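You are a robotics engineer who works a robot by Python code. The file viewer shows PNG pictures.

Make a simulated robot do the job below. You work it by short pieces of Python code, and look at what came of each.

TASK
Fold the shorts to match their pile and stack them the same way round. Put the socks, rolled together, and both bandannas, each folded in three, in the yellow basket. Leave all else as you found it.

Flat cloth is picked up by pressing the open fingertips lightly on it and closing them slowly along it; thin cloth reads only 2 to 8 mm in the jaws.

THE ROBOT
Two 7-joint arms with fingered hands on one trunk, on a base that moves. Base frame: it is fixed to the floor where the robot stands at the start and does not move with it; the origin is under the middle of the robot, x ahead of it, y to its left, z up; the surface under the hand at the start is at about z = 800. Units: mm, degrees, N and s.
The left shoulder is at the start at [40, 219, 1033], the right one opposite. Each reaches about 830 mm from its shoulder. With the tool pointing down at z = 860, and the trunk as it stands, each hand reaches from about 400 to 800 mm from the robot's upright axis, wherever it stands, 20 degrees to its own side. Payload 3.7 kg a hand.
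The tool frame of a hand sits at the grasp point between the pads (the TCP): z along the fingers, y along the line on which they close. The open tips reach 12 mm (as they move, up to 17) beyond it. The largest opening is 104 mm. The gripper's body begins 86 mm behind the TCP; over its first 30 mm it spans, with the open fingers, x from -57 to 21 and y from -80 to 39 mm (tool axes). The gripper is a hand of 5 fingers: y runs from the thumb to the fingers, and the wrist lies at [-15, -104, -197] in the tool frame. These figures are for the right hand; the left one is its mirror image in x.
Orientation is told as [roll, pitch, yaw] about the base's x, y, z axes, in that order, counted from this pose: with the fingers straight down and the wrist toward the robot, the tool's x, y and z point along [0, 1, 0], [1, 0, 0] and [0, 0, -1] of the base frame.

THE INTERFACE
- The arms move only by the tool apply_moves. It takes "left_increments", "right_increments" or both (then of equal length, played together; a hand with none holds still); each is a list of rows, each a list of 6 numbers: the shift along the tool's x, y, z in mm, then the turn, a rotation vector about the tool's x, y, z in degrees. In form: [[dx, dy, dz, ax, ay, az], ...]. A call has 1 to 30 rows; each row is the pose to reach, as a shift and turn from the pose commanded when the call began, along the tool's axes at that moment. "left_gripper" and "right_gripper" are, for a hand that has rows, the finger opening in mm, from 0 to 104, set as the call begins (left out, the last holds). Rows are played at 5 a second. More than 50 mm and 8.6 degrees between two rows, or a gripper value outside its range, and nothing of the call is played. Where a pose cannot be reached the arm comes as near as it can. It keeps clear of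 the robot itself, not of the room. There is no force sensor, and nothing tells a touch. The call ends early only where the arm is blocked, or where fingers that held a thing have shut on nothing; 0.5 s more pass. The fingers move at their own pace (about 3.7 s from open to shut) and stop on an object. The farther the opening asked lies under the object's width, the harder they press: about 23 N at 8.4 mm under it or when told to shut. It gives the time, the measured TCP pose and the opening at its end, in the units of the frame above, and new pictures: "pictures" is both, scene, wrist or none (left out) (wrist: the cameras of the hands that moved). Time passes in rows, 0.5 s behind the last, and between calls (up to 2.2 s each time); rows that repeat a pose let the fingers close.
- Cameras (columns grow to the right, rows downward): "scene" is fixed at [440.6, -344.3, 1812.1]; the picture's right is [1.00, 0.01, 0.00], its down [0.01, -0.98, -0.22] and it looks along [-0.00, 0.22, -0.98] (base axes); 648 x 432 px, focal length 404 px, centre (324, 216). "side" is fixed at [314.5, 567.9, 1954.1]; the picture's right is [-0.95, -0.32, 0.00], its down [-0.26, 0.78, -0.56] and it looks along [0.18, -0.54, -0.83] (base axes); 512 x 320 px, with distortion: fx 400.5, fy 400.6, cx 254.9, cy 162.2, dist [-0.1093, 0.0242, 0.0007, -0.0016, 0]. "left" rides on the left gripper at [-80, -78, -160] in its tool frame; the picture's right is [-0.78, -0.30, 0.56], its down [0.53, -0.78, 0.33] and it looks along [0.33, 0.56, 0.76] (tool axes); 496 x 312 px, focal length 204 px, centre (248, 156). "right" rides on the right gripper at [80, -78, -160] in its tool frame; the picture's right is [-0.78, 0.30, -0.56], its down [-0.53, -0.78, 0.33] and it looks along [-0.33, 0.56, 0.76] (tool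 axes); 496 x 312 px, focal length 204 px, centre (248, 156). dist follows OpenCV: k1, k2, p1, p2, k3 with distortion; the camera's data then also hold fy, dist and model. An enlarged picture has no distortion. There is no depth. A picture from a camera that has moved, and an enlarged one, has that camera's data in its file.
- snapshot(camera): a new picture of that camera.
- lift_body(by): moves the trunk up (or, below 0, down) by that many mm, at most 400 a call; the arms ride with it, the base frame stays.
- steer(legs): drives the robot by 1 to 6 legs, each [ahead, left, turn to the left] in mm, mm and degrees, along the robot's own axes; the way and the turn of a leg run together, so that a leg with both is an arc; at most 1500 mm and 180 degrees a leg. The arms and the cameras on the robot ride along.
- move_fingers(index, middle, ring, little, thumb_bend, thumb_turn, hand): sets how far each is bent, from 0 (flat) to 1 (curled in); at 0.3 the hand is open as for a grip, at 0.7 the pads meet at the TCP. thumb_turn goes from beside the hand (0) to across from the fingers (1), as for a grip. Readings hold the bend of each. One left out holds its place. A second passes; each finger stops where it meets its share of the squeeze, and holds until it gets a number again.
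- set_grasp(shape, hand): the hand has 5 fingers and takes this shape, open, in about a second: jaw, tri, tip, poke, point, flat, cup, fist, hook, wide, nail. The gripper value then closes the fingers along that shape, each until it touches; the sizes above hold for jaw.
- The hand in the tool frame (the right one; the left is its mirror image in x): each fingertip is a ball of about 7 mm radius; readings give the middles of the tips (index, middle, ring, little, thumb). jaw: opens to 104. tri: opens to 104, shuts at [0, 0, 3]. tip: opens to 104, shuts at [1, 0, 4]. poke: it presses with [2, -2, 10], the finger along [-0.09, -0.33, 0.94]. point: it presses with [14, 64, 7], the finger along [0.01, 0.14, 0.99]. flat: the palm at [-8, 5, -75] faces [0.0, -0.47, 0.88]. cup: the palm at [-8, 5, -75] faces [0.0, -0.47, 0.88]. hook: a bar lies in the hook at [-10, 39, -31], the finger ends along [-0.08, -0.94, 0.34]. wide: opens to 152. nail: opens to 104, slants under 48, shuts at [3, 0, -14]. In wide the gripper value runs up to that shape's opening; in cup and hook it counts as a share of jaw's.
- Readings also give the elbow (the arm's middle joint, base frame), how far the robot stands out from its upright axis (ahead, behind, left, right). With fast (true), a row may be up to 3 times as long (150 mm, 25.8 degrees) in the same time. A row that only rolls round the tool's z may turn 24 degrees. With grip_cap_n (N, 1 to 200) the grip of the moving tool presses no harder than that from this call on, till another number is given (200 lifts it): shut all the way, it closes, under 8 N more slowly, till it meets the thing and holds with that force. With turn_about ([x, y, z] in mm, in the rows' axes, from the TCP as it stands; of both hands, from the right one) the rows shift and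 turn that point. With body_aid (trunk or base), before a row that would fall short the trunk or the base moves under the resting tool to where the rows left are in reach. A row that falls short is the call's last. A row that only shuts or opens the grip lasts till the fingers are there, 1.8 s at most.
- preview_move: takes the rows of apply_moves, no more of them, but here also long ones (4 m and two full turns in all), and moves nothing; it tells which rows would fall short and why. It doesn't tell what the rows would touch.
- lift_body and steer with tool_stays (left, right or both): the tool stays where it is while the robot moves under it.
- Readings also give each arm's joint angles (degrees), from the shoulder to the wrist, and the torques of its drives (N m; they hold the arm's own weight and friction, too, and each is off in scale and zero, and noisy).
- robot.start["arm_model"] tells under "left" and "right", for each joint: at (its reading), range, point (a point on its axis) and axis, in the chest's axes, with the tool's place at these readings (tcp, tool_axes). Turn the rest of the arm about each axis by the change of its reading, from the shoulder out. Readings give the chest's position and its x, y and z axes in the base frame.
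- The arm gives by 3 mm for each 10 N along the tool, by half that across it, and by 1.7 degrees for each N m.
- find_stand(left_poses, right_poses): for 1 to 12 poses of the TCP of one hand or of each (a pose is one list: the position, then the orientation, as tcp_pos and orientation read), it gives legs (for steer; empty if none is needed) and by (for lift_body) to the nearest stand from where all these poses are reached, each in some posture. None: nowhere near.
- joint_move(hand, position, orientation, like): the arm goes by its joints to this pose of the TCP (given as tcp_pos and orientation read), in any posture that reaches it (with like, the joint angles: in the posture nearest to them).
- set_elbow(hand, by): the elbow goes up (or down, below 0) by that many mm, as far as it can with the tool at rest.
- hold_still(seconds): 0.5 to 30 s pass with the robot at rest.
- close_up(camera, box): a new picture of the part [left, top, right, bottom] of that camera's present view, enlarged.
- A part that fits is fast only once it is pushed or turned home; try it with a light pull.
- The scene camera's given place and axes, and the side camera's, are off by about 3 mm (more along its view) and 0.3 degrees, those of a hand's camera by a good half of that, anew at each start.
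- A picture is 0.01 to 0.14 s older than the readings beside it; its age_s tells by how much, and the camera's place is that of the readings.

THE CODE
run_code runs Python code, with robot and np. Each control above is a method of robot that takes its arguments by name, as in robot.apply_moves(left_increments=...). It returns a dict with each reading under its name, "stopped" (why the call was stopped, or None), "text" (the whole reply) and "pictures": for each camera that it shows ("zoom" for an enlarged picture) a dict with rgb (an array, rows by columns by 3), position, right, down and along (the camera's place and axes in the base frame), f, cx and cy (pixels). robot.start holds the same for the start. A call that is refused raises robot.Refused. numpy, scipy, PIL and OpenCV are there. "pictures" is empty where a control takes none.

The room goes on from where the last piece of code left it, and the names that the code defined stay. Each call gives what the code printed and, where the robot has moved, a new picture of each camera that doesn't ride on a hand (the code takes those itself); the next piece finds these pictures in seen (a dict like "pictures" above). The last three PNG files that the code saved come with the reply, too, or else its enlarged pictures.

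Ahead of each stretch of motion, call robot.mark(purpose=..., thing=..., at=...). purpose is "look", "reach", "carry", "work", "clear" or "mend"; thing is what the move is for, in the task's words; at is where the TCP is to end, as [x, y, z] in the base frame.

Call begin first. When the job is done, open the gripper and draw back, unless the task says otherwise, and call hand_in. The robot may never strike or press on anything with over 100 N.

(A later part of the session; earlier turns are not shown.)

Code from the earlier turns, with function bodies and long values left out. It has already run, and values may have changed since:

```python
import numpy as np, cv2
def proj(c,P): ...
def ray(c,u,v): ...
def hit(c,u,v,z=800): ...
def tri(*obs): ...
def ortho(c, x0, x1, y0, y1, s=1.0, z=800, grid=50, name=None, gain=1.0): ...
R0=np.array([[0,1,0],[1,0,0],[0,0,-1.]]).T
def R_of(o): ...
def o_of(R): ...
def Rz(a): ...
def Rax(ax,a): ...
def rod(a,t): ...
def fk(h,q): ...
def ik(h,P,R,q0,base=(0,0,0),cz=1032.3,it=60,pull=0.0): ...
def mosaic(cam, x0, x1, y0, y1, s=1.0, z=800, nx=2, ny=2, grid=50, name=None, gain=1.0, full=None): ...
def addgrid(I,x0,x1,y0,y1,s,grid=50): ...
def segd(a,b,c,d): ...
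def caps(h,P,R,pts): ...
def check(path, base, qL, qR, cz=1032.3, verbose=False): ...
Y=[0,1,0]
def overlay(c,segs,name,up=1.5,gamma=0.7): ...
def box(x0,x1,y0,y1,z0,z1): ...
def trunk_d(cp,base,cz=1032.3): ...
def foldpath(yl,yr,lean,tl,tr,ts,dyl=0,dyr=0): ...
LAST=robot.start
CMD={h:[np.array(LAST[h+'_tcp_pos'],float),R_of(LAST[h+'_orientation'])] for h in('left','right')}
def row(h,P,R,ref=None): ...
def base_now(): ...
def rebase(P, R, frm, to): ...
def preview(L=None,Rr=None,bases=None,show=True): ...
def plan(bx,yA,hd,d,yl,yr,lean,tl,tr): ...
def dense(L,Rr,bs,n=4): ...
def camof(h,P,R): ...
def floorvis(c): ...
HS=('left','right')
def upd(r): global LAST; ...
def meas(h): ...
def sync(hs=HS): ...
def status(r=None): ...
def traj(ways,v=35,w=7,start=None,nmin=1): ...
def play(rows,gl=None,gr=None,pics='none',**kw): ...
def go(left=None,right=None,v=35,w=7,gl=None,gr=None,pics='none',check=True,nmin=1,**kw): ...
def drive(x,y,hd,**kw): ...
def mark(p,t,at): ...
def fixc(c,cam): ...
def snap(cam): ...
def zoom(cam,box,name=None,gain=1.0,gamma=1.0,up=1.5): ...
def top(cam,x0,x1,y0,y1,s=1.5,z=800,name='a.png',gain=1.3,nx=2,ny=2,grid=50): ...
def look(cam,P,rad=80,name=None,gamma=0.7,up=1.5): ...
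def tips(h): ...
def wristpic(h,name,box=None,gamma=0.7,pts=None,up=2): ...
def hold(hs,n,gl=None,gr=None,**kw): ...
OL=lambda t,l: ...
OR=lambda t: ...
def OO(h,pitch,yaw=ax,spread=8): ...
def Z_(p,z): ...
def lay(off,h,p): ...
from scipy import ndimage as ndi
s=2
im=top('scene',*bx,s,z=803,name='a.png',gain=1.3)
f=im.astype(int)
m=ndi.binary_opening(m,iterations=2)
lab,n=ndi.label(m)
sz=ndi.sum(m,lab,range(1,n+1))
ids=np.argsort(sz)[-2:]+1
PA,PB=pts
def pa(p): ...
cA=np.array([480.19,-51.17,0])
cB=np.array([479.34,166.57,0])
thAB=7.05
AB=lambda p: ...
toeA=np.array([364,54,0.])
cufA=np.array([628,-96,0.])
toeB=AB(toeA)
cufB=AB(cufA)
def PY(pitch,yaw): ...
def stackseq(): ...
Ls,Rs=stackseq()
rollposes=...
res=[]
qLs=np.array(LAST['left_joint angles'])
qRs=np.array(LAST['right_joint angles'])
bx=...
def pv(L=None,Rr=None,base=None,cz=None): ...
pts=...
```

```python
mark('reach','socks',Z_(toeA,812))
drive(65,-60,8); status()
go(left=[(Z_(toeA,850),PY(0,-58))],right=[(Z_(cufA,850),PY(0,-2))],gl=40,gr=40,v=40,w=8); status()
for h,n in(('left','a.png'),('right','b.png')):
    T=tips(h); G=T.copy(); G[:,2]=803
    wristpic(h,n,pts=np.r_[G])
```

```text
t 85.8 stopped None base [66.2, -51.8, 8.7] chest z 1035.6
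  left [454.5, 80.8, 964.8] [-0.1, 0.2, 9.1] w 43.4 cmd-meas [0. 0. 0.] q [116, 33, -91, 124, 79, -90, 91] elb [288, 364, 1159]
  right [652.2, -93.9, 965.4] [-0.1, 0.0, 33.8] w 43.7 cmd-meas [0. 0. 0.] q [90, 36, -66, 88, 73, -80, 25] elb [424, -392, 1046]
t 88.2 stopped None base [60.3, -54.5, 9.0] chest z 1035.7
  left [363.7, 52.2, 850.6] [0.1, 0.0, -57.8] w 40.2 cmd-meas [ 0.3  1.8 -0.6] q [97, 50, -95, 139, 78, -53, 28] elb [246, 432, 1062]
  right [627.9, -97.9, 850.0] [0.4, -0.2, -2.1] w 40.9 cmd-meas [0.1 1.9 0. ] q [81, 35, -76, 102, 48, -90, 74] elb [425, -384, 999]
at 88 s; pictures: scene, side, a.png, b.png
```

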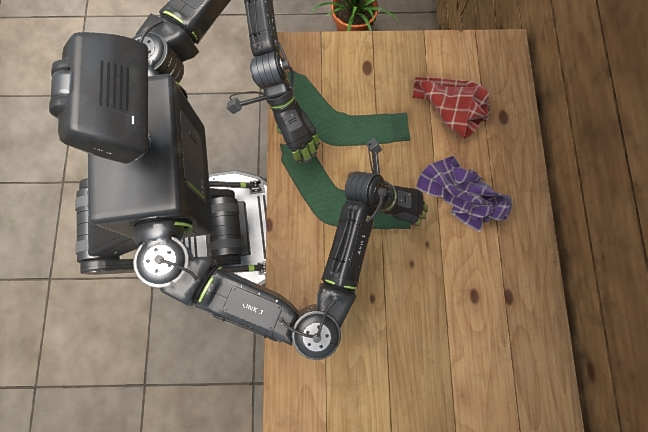

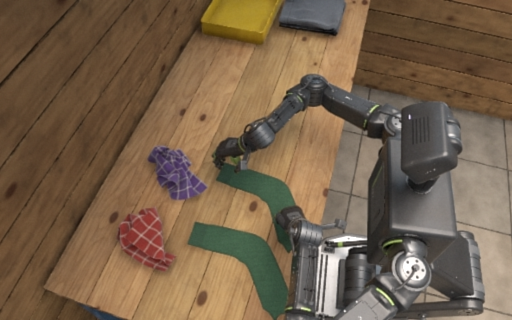

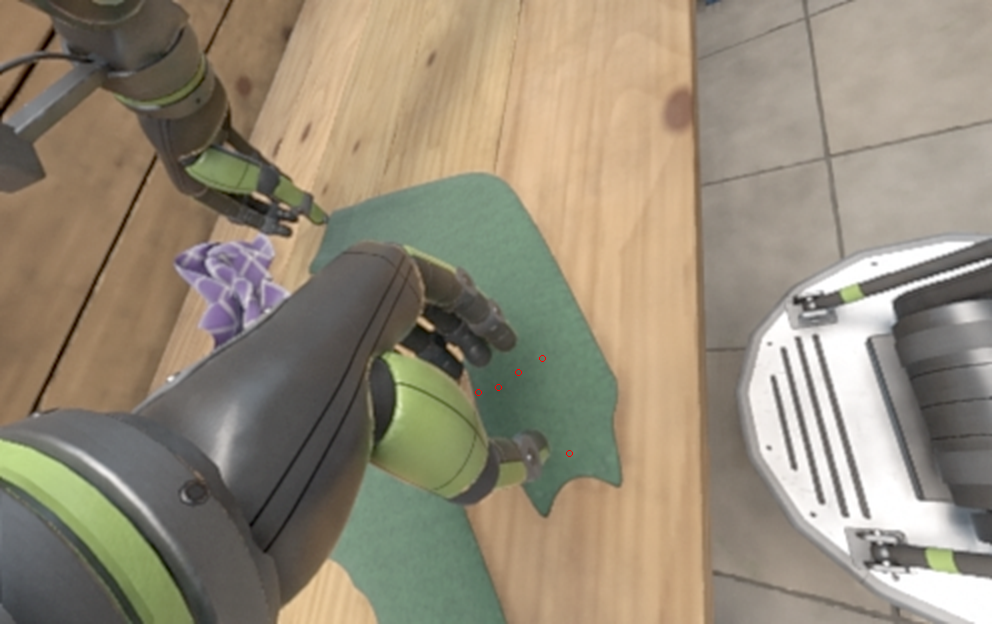

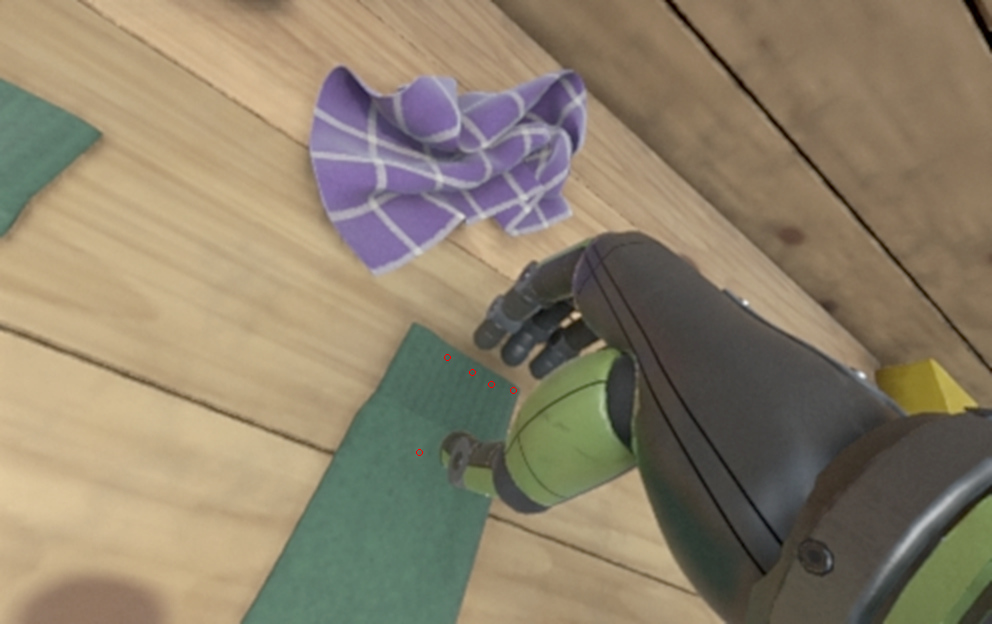

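```python
go(left=[(Z_(toeA,822),PY(0,-58)),(Z_(toeA,810),PY(0,-58))],right=[(Z_(cufA,822),PY(0,-2)),(Z_(cufA,809.5),PY(0,-2))],v=[22,10]); status()
dz=[LAST[h+'_tcp_pos'][2]-CMD[h][0][2] for h in HS]
if min(dz)>1.8:
    hold(HS,1,gl=0,gr=0); status()
wristpic('left','a.png',box=[170,120,370,280],up=1.6); wristpic('right','b.png',box=[120,120,320,280],up=1.6)
```

```text
t 89.3 stopped None base [60.3, -54.5, 9.0] chest z 1034.6
  left [364.1, 51.4, 813.2] [0.2, -0.3, -57.7] w 40.4 cmd-meas [-0.1  2.6 -3.2] q [93, 50, -99, 138, 68, -50, 30] elb [250, 431, 1043]
  right [628.1, -98.0, 812.4] [0.3, -0.4, -2.0] w 40.7 cmd-meas [-0.1  2.  -2.9] q [77, 35, -78, 102, 44, -87, 75] elb [422, -385, 978]
t 91.8 stopped None base [60.3, -54.5, 9.0] chest z 1034.5
  left [364.6, 51.4, 813.9] [0.3, -0.3, -57.7] w 0.0 cmd-meas [-0.6  2.6 -3.9] q [93, 50, -99, 138, 68, -50, 29] elb [250, 431, 1043]
  right [627.6, -97.3, 813.0] [0.3, -0.2, -1.9] w 0.0 cmd-meas [ 0.4  1.3 -3.5] q [77, 35, -78, 102, 45, -87, 75] elb [422, -385, 979]
at 92 s; pictures: scene, side, a.png, b.png
```

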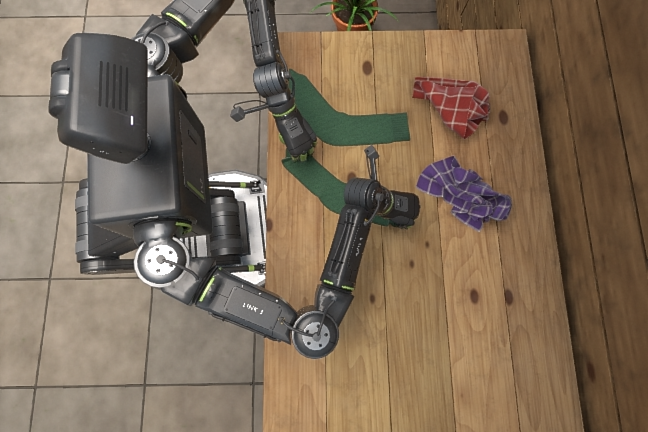

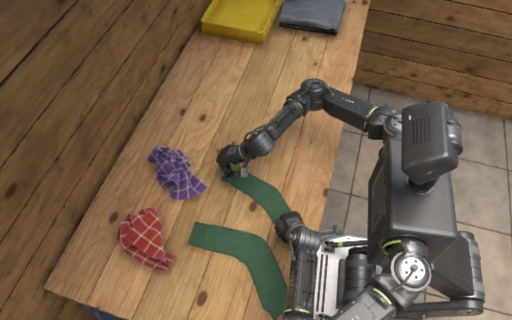

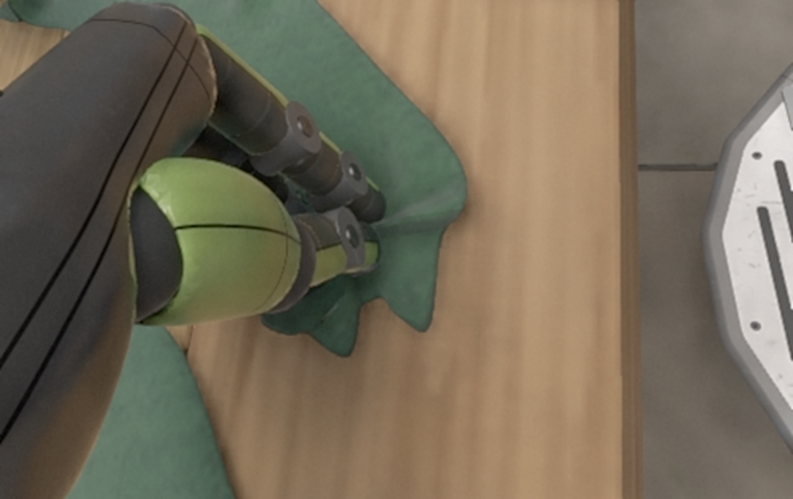

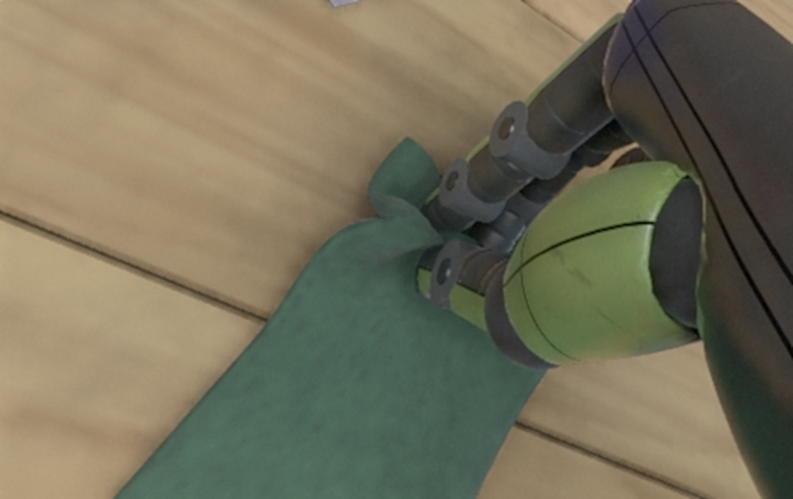

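```python
mark('carry','socks',Z_(toeB,820))
def st_(t,z): return (Z_(toeA+(toeB-toeA)*t,z),PY(0,-58+7*t)),(Z_(cufA+(cufB-cufA)*t,z),PY(0,-2+7*t))
seq=[st_(0.02,840),st_(.2,915),st_(.45,940),st_(.75,900),st_(.93,855),st_(1,824)]
go(left=[s[0] for s in seq],right=[s[1] for s in seq],v=[15,30,30,25,22,16]); status()
_=top('scene',280,720,20,340,2,z=806,name='c.png')
wristpic('left','a.png'); wristpic('right','b.png')
```

```text
t 96.3 stopped None base [60.3, -54.5, 9.0] chest z 1034.7
  left [351.1, 255.5, 824.6] [0.0, 0.0, -51.2] w 0.0 cmd-meas [ 0.   1.2 -0.6] q [92, 90, -95, 132, 101, -53, -23] elb [41, 488, 1035]
  right [630.8, 139.0, 825.1] [-0.1, 0.1, 5.1] w 0.0 cmd-meas [ 0.7  1.2 -1.1] q [86, -5, -85, 62, 48, -80, 73] elb [436, -166, 1013]
at 96 s; pictures: scene, side, c.png, a.png, b.png
```

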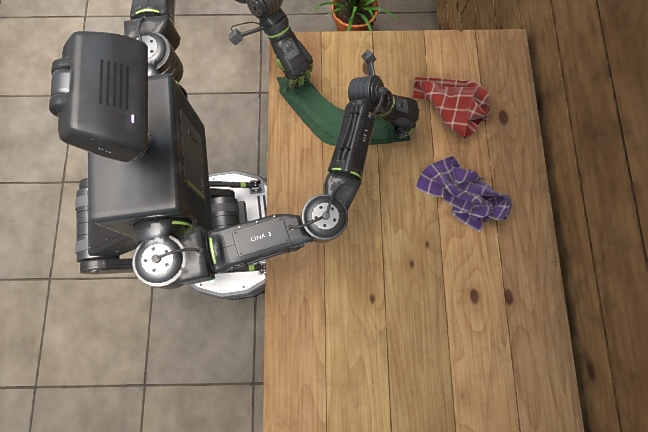

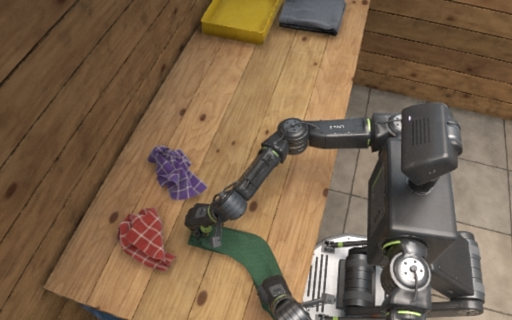

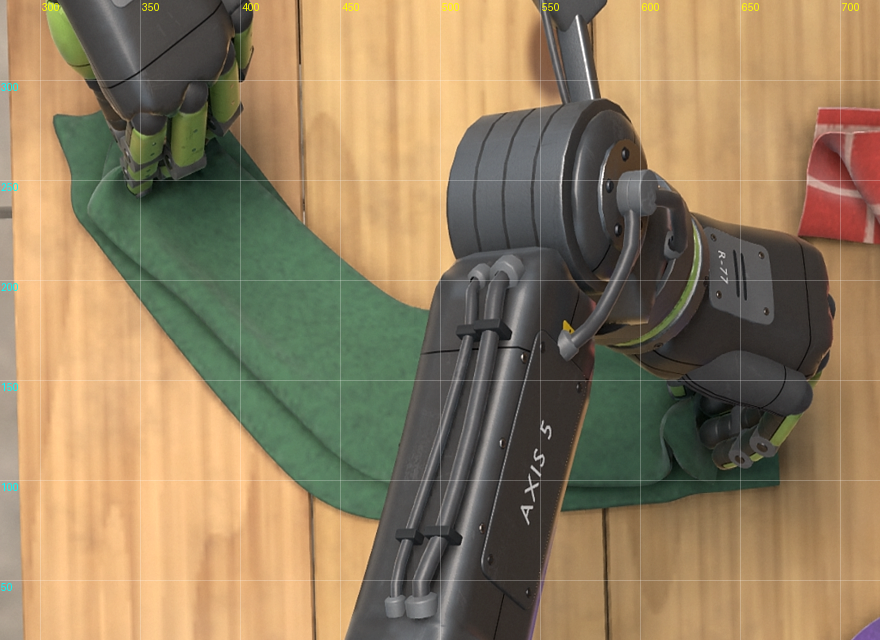

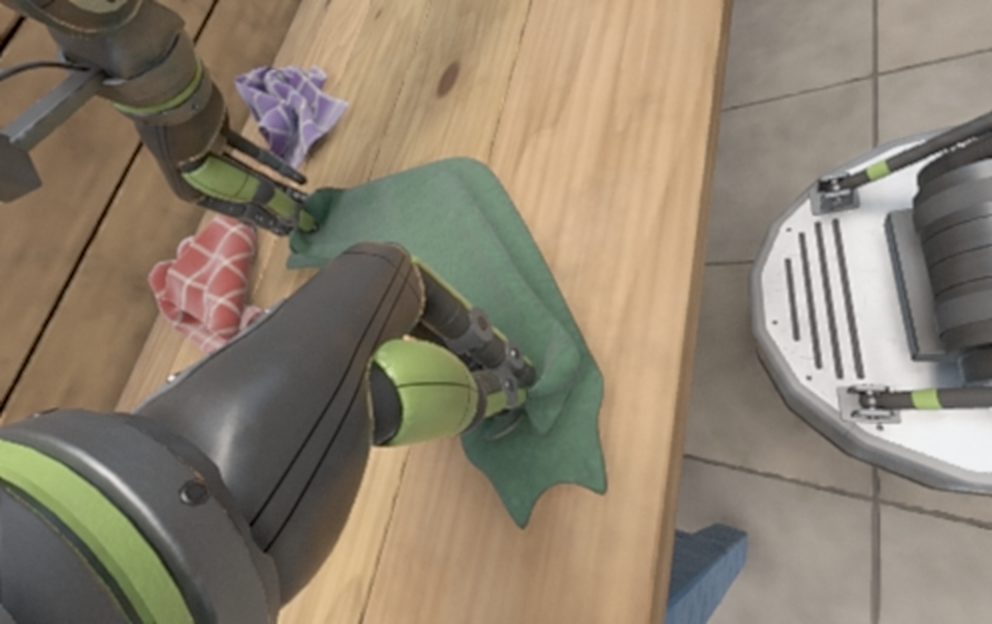

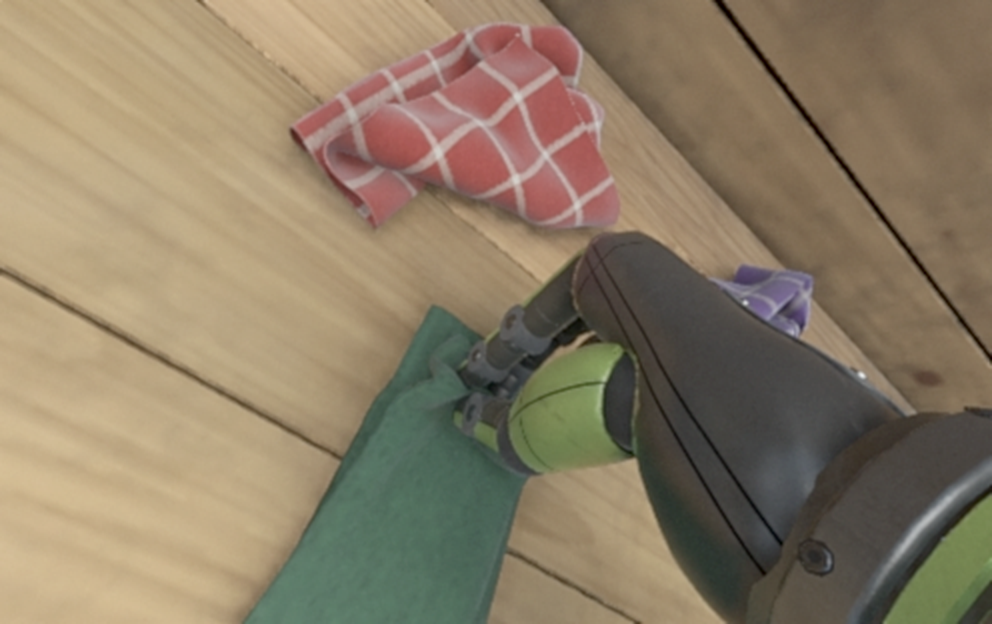

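```python
tL=toeB+np.array([-6,-7,0]); tR=cufB+np.array([1,-8,0])
go(left=[(Z_(tL,818),PY(0,-51))],right=[(Z_(tR,817),PY(0,5))],v=6); status()
mark('clear','socks',[560,-120,930])
hold(HS,1,gl=42,gr=42)
go(left=[(Z_(tL,840),PY(0,-51)),(Z_(tL+[-12,15,0],875),PY(10,-51))],right=[(Z_(tR,850),PY(0,5)),([570,-150,930],PY(0,25))],v=[15,42]); status()
_=top('scene',280,720,20,340,2,z=806,name='c.png')
wristpic('left','a.png',box=[150,130,370,300],up=1.8)
```

```text
t 97.4 stopped None base [60.3, -54.5, 9.0] chest z 1034.7
  left [345.2, 248.4, 818.6] [0.1, 0.0, -51.2] w 0.0 cmd-meas [-0.1  1.3 -0.6] q [91, 90, -95, 133, 99, -52, -21] elb [39, 488, 1034]
  right [632.3, 131.3, 818.3] [-0.1, 0.1, 5.0] w 0.0 cmd-meas [ 0.2  0.9 -1.3] q [85, -4, -85, 64, 48, -80, 73] elb [438, -174, 1009]
t 103.2 stopped None base [60.3, -54.5, 9.0] chest z 1035.4
  left [332.3, 263.2, 875.8] [0.1, -9.8, -51.1] w 42.0 cmd-meas [ 0.8  1.5 -0.8] q [99, 100, -94, 133, 116, -54, -34] elb [-17, 477, 1028]
  right [569.5, -151.9, 929.4] [0.1, 0.0, 25.1] w 42.0 cmd-meas [0.5 1.9 0.6] q [90, 53, -72, 115, 72, -80, 45] elb [374, -471, 1043]
at 103 s; pictures: scene, side, c.png, a.png
```

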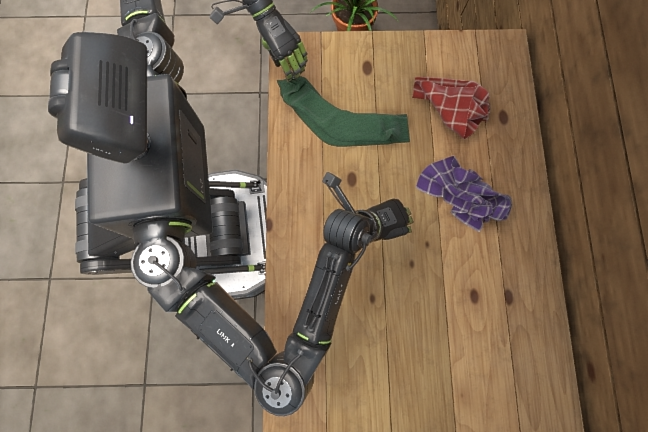

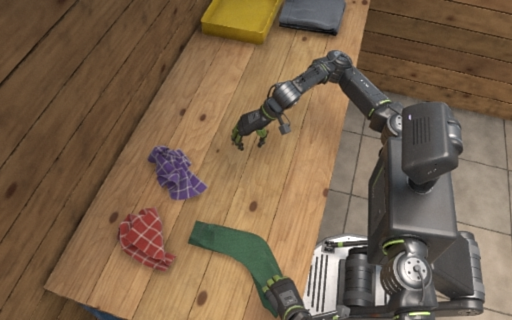

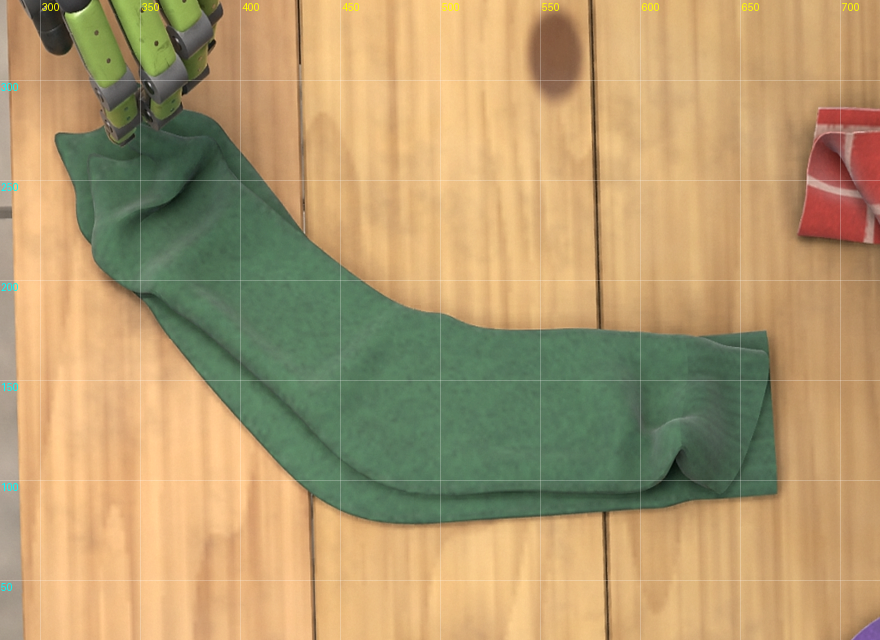

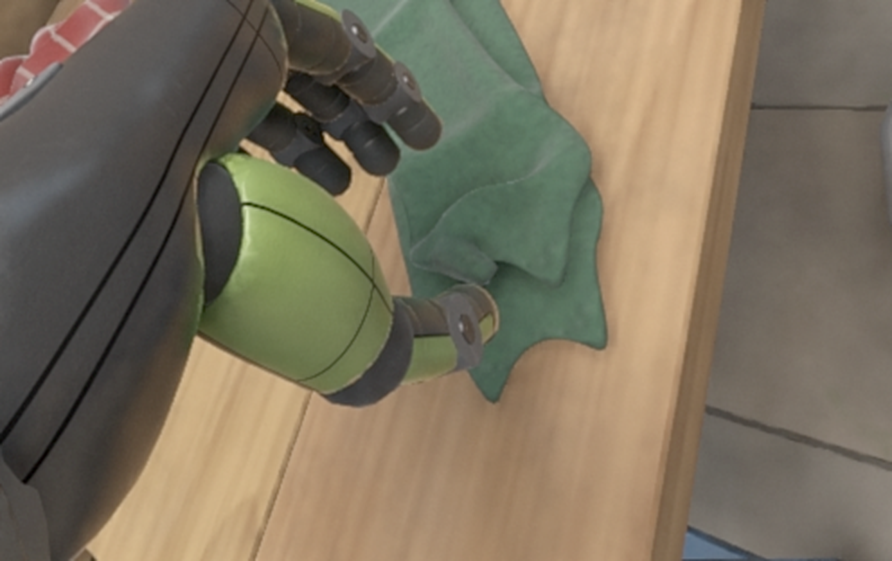

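```python
Os=np.array([326,287,0.]); 
def ev(a): return np.array([np.cos(np.radians(a)),np.sin(np.radians(a)),0.])
e=ev(-51); lat=ev(39)
def SP(s,z,l=-3): return Z_(Os+s*e+l*lat,z)
mark('reach','socks',SP(38,812))
go(left=[(SP(37,832),PY(3,-51)),(SP(38,811.5),PY(2,-51))],gl=40,v=[22,10]); status()
wristpic('left','a.png',box=[170,120,370,280],up=1.6)
if LAST['left_tcp_pos'][2]-CMD['left'][0][2]>1.8:
    hold(['left'],1,gl=0); status(); print(LAST['left_fingertips'])
wristpic('left','b.png',box=[170,120,370,280],up=1.6)
_=look('scene',[365,240,815],70,'c.png')
```

```text
t 104.7 stopped None base [60.3, -54.5, 9.0] chest z 1035.5
  left [347.5, 253.6, 814.1] [0.4, -2.1, -51.1] w 39.1 cmd-meas [ 0.1  2.  -2.6] q [92, 92, -98, 132, 101, -49, -26] elb [30, 487, 1033]
  right [569.6, -152.0, 929.5] [0.1, 0.0, 25.1] w 42.0 cmd-meas [0.4 2.  0.5] q [90, 53, -72, 115, 72, -80, 45] elb [374, -470, 1043]
t 106.6 stopped None base [60.3, -54.5, 9.0] chest z 1035.1
  left [347.9, 253.2, 814.9] [0.4, -2.2, -51.2] w 0.0 cmd-meas [-0.3  2.4 -3.4] q [92, 92, -98, 132, 101, -49, -26] elb [30, 487, 1034]
  right [569.7, -152.1, 929.6] [0.2, 0.0, 25.1] w 42.0 cmd-meas [0.3 2.1 0.4] q [90, 53, -72, 115, 72, -80, 45] elb [374, -470, 1043]
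[[-7.0, 5.7, 4.7], [11.0, 6.3, 3.7], [27.6, 0.2, 1.2], [42.1, 2.8, -11.6], [-0.2, -9.7, 4.0]]
at 107 s; pictures: scene, side, a.png, b.png, c.png
```

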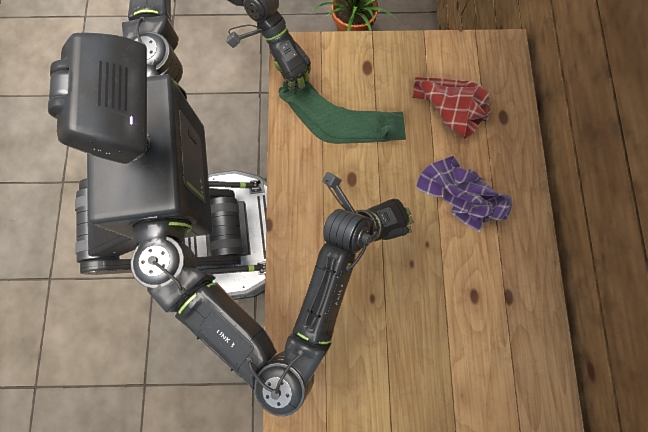

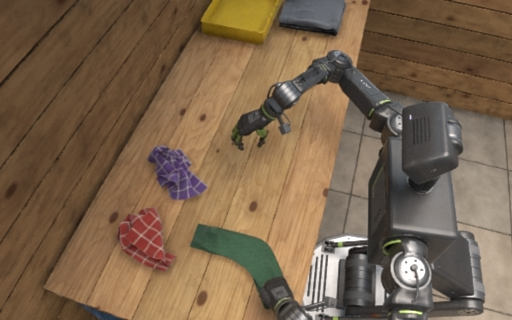

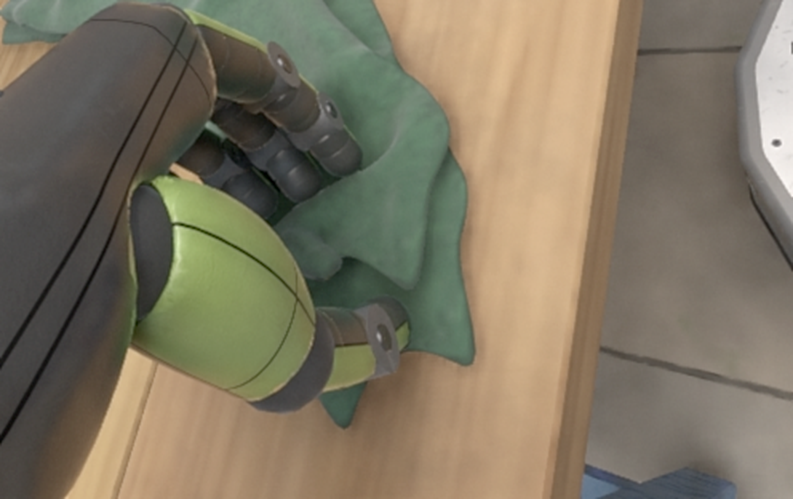

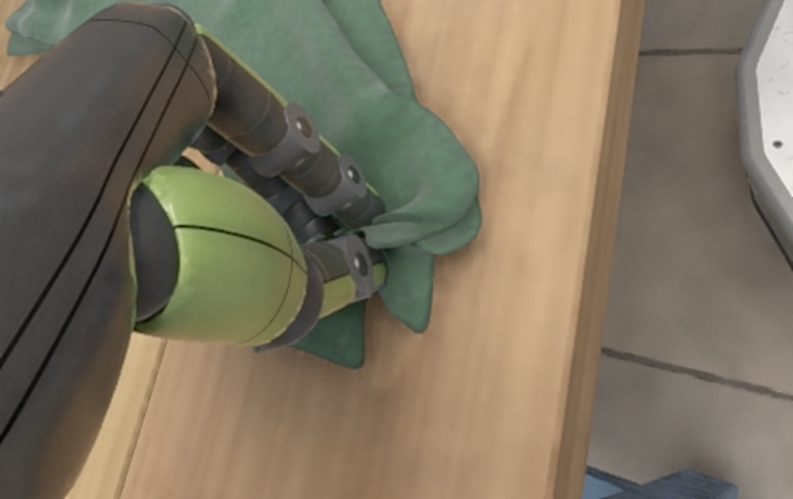

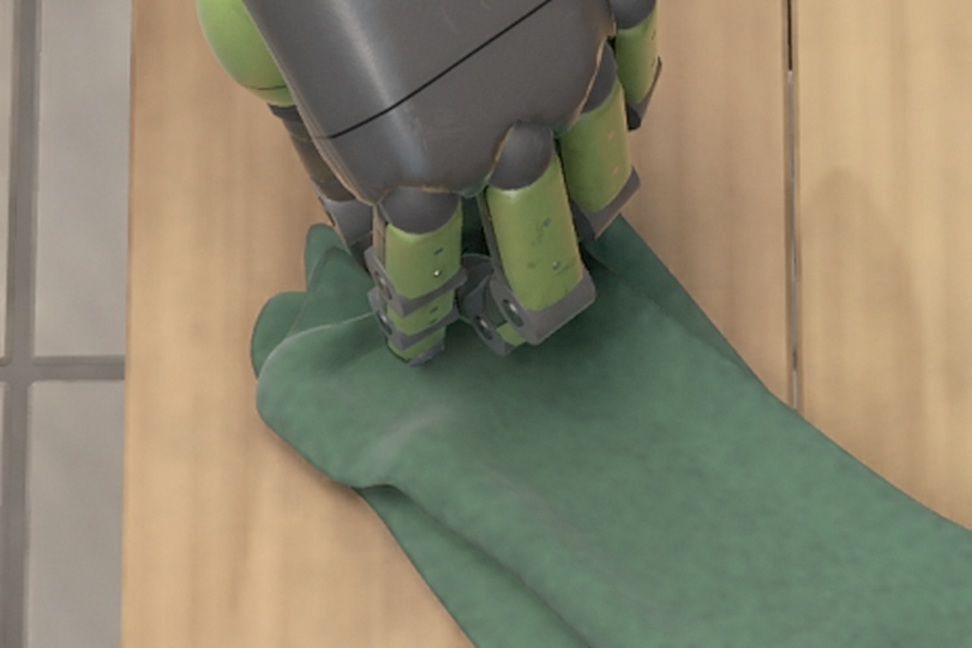

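```python
mark('work','socks',SP(92,828))
go(left=[(SP(41,838),PY(-8,-51)),(SP(62,852),PY(-24,-51)),(SP(84,840),PY(-38,-51)),(SP(92,829),PY(-42,-51))],v=14,w=6); status()
wristpic('left','a.png',box=[170,120,370,280],up=1.6)
_=look('scene',SP(80,815),80,'b.png')
_=look('side',SP(80,815),80,'c.png')
```

```text
t 109.8 stopped None base [60.3, -54.5, 9.0] chest z 1034.8
  left [382.2, 212.2, 829.2] [-0.1, 42.1, -50.9] w 0.0 cmd-meas [-0.6  1.4 -0.2] q [101, 46, -101, 115, 96, -89, 8] elb [261, 420, 1075]
  right [570.5, -152.4, 929.4] [0.2, 0.0, 25.1] w 42.0 cmd-meas [-0.5  2.4  0.6] q [90, 53, -72, 115, 72, -80, 45] elb [374, -471, 1043]
at 110 s; pictures: scene, side, a.png, b.png, c.png
```

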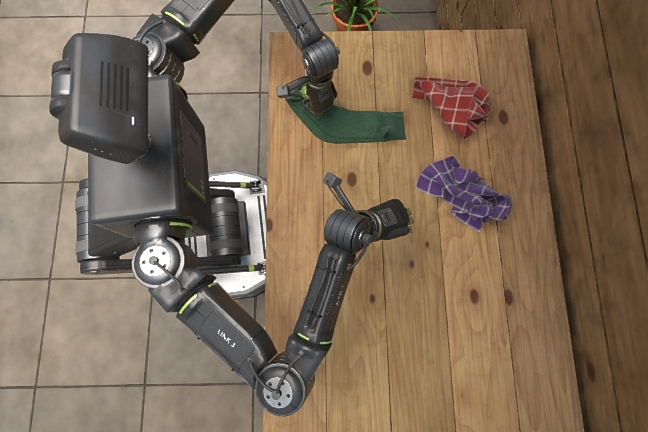

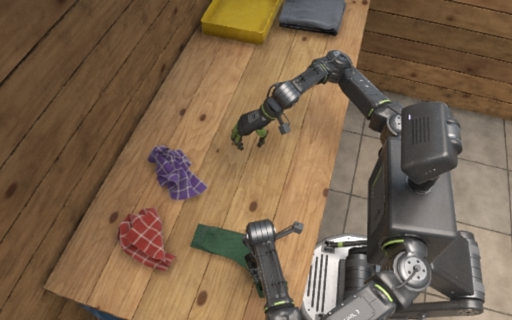

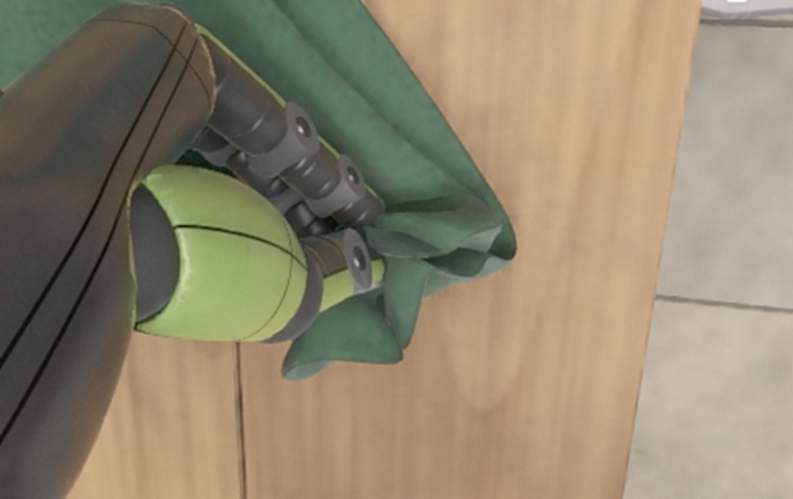

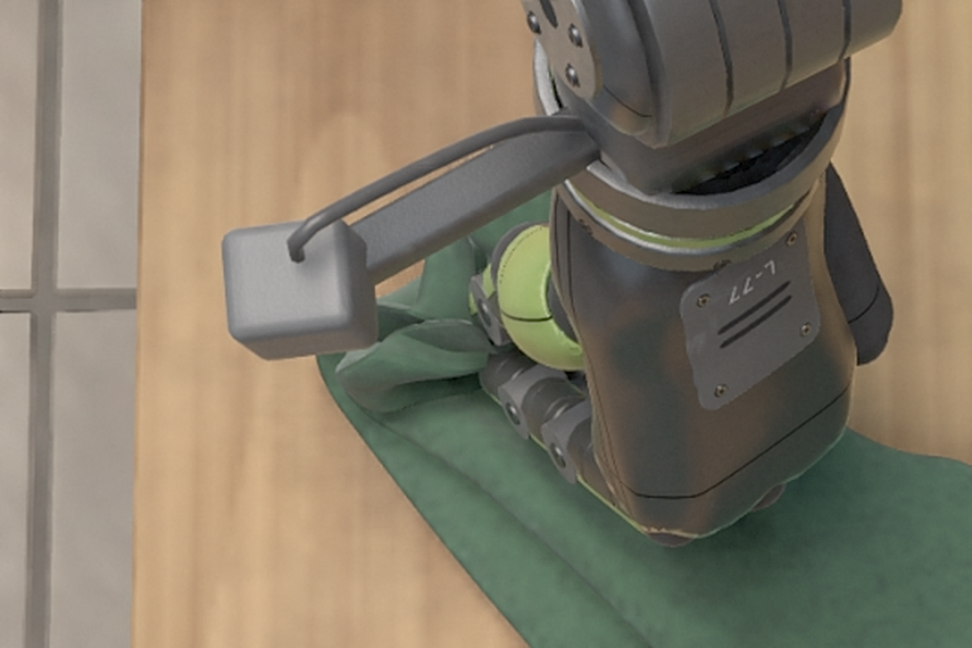

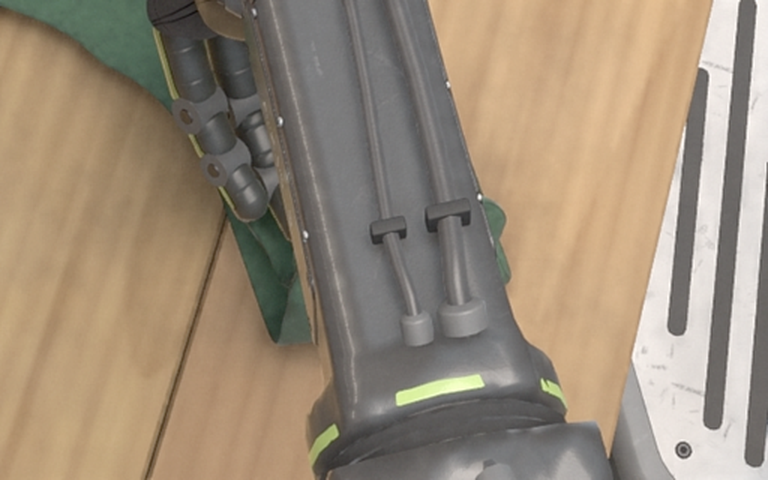

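```python
go(left=[(SP(103,829),PY(-42,-51))],v=7)
hold(['left'],1,gl=26)
go(left=[(SP(122,840),PY(-40,-51)),(SP(125,872),PY(-25,-51)),(SP(85,880),PY(3,-51))],v=[12,22,30],w=8,gl=40); status()
wristpic('left','a.png',box=[170,120,370,280],up=1.6)
_=top('scene',280,720,20,340,2,z=808,name='b.png')
_=look('side',SP(90,815),80,'c.png')
```

```text
t 114.6 stopped None base [60.3, -54.5, 9.0] chest z 1034.8
  left [377.0, 217.6, 880.7] [0.1, -2.9, -51.1] w 40.9 cmd-meas [ 0.2  1.5 -0.7] q [94, 82, -86, 131, 104, -57, -13] elb [81, 488, 1041]
  right [570.4, -152.0, 929.4] [0.2, 0.1, 25.1] w 42.0 cmd-meas [-0.4  2.   0.6] q [90, 53, -72, 115, 72, -80, 45] elb [374, -470, 1043]
at 115 s; pictures: scene, side, a.png, b.png, c.png
```

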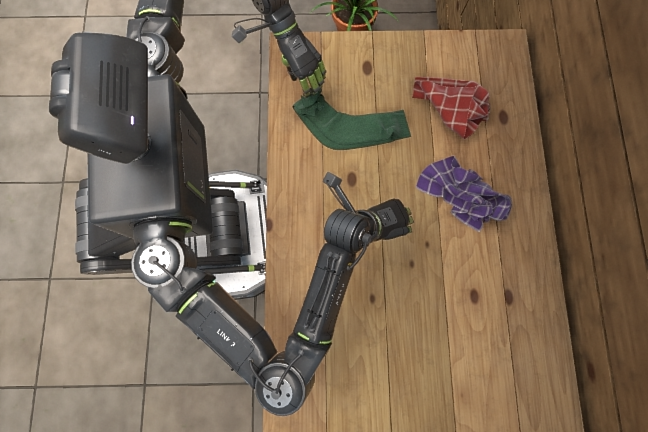

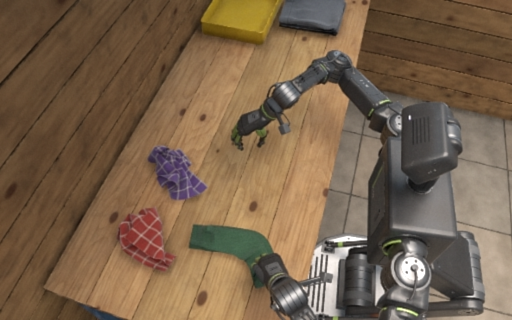

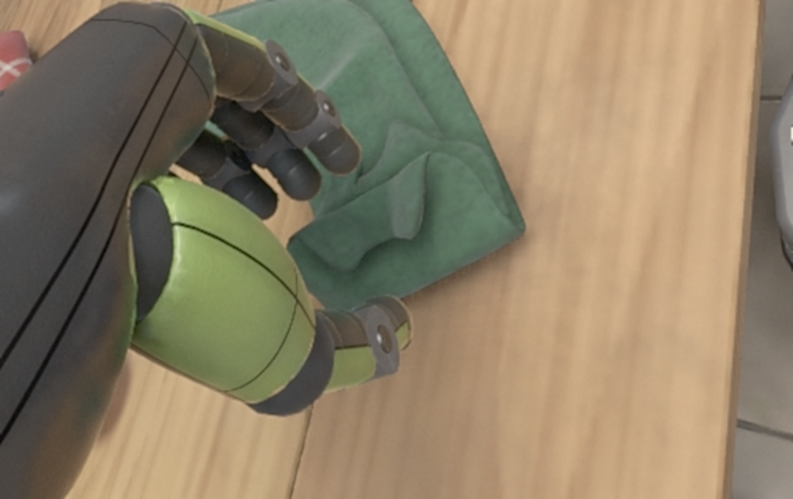

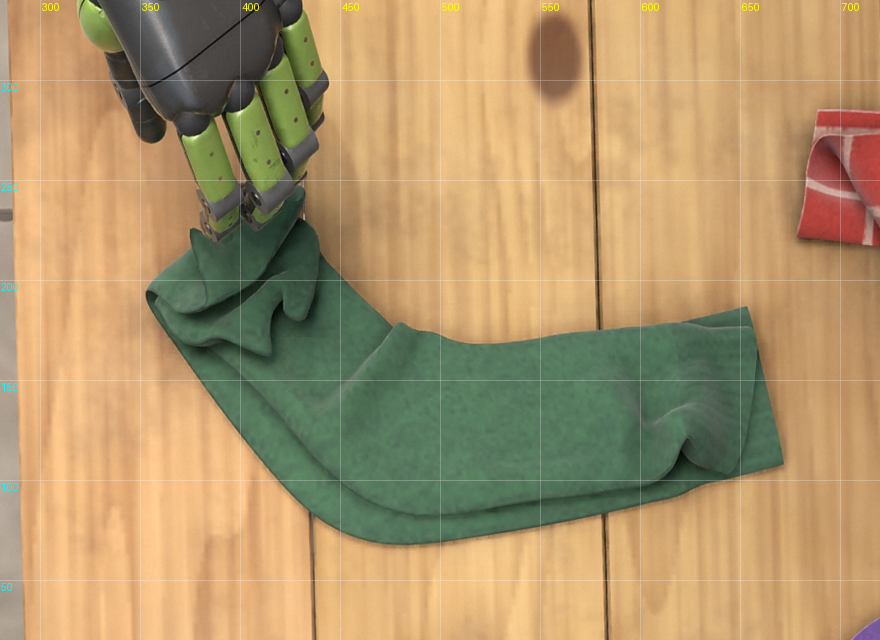

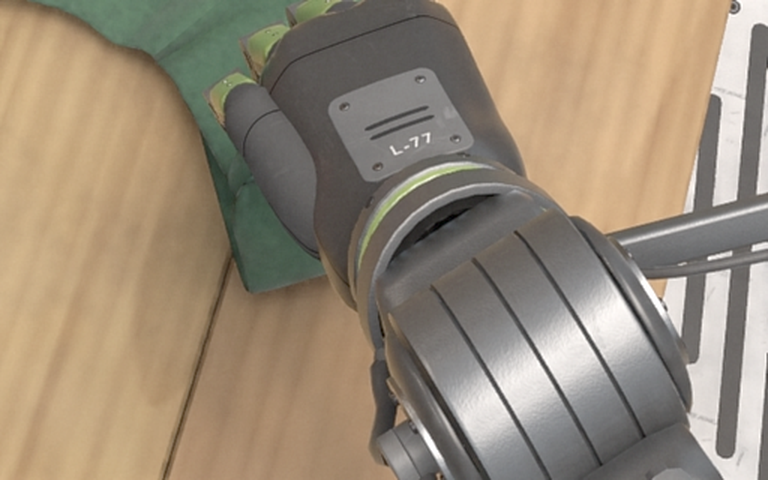

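```python
cl=snap('left')
Os=np.array([390,221,0.]); ang=-54; e=ev(ang); lat=ev(ang+90)
mark('reach','socks',SP(12,816))
go(left=[(SP(10,845,-2),PY(12,ang)),(SP(12,814,-2),PY(12,ang))],gl=27,v=[22,10]); status()
print(tips('left').round(0))
wristpic('left','a.png',box=[170,120,370,280],up=1.6)
_=look('scene',SP(20,815),70,'c.png')
```

```text
t 116.4 stopped None base [60.3, -54.5, 9.0] chest z 1035.0
  left [395.6, 210.0, 817.2] [0.6, -11.9, -53.8] w 26.4 cmd-meas [-0.2  0.1 -3.2] q [82, 83, -92, 128, 105, -37, -29] elb [76, 489, 1027]
  right [569.6, -151.7, 929.8] [0.1, 0.0, 25.1] w 42.0 cmd-meas [0.4 1.7 0.2] q [90, 53, -72, 115, 72, -80, 45] elb [374, -470, 1043]
[[404. 190. 818.]
 [417. 198. 818.]
 [430. 210. 821.]
 [442. 219. 834.]
 [385. 225. 810.]]
at 116 s; pictures: scene, side, a.png, c.png
```

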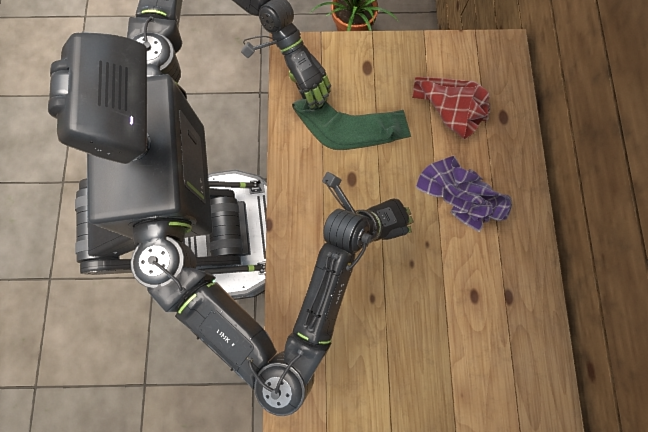

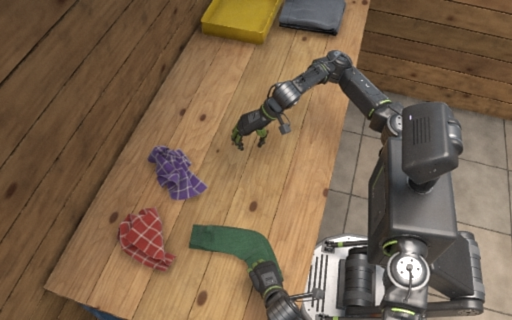

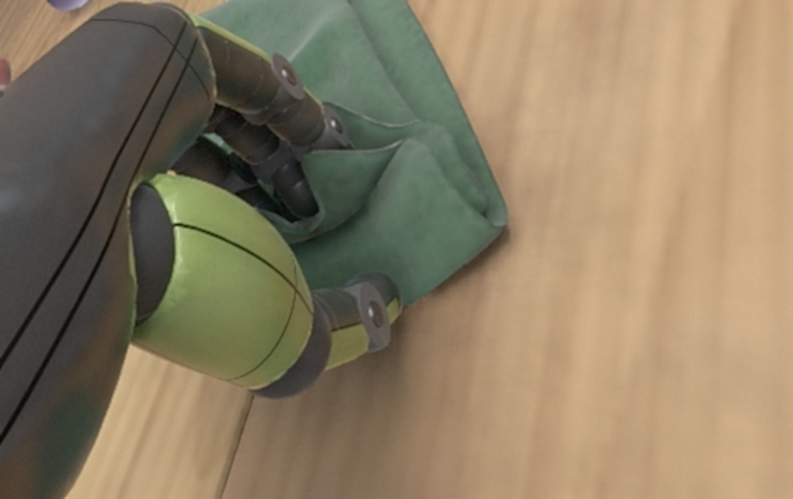

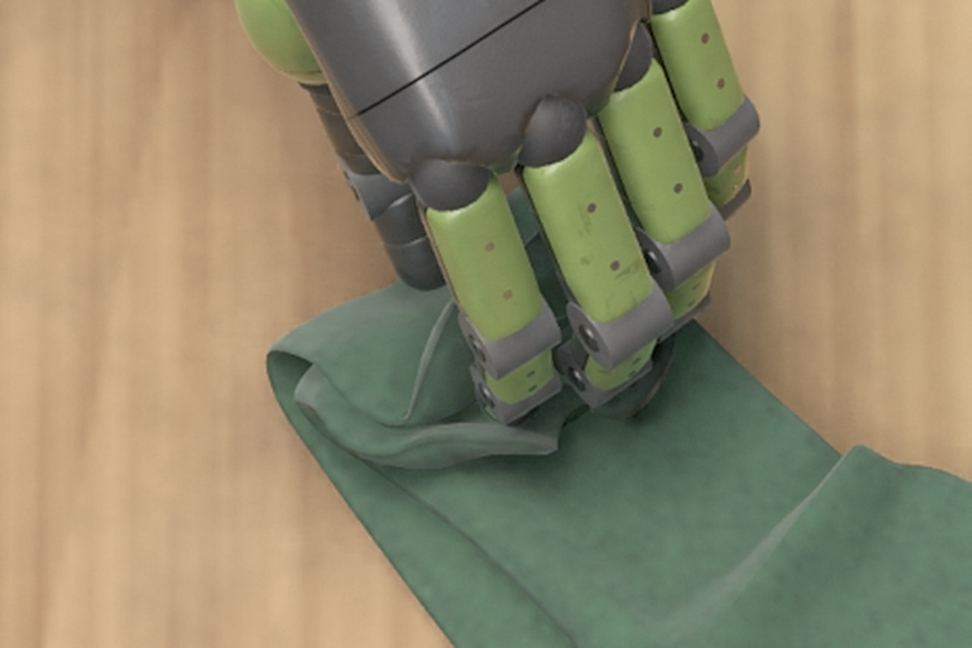

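```python
hold(['left'],1,gl=0); status(); print(LAST['left_fingertips'])
wristpic('left','a.png',box=[170,120,370,280],up=1.6)
mark('work','socks',SP(84,836))
go(left=[(SP(16,840,-2),PY(0,ang)),(SP(42,860,-2),PY(-20,ang)),(SP(72,850,-2),PY(-37,ang+3)),(SP(84,837,-1),PY(-42,ang+5))],v=15,w=7); status()
wristpic('left','b.png',box=[170,120,370,280],up=1.6)
_=look('scene',SP(70,815),80,'c.png')
```

```text
t 118.0 stopped None base [60.3, -54.5, 9.0] chest z 1034.9
  left [395.4, 208.9, 817.3] [0.5, -12.1, -53.9] w 0.0 cmd-meas [ 0.   1.2 -3.3] q [82, 83, -92, 128, 105, -37, -29] elb [76, 488, 1027]
  right [569.6, -151.9, 929.7] [0.1, 0.0, 25.1] w 42.0 cmd-meas [0.4 1.9 0.3] q [90, 53, -72, 115, 72, -80, 45] elb [374, -470, 1043]
[[-5.4, 4.2, 3.4], [11.2, 3.2, 3.6], [28.3, -0.8, 1.1], [43.2, 2.0, -12.5], [0.4, -11.3, 3.9]]
t 120.5 stopped None base [60.3, -54.5, 9.0] chest z 1035.0
  left [438.9, 150.9, 838.0] [0.3, 42.3, -48.7] w 0.0 cmd-meas [-0.3  1.6 -1. ] q [100, 31, -100, 101, 99, -89, 10] elb [319, 359, 1083]
  right [570.3, -152.5, 929.6] [0.2, 0.0, 25.1] w 42.0 cmd-meas [-0.3  2.5  0.4] q [91, 53, -73, 115, 72, -79, 45] elb [373, -471, 1046]
at 120 s; pictures: scene, side, a.png, b.png, c.png
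```

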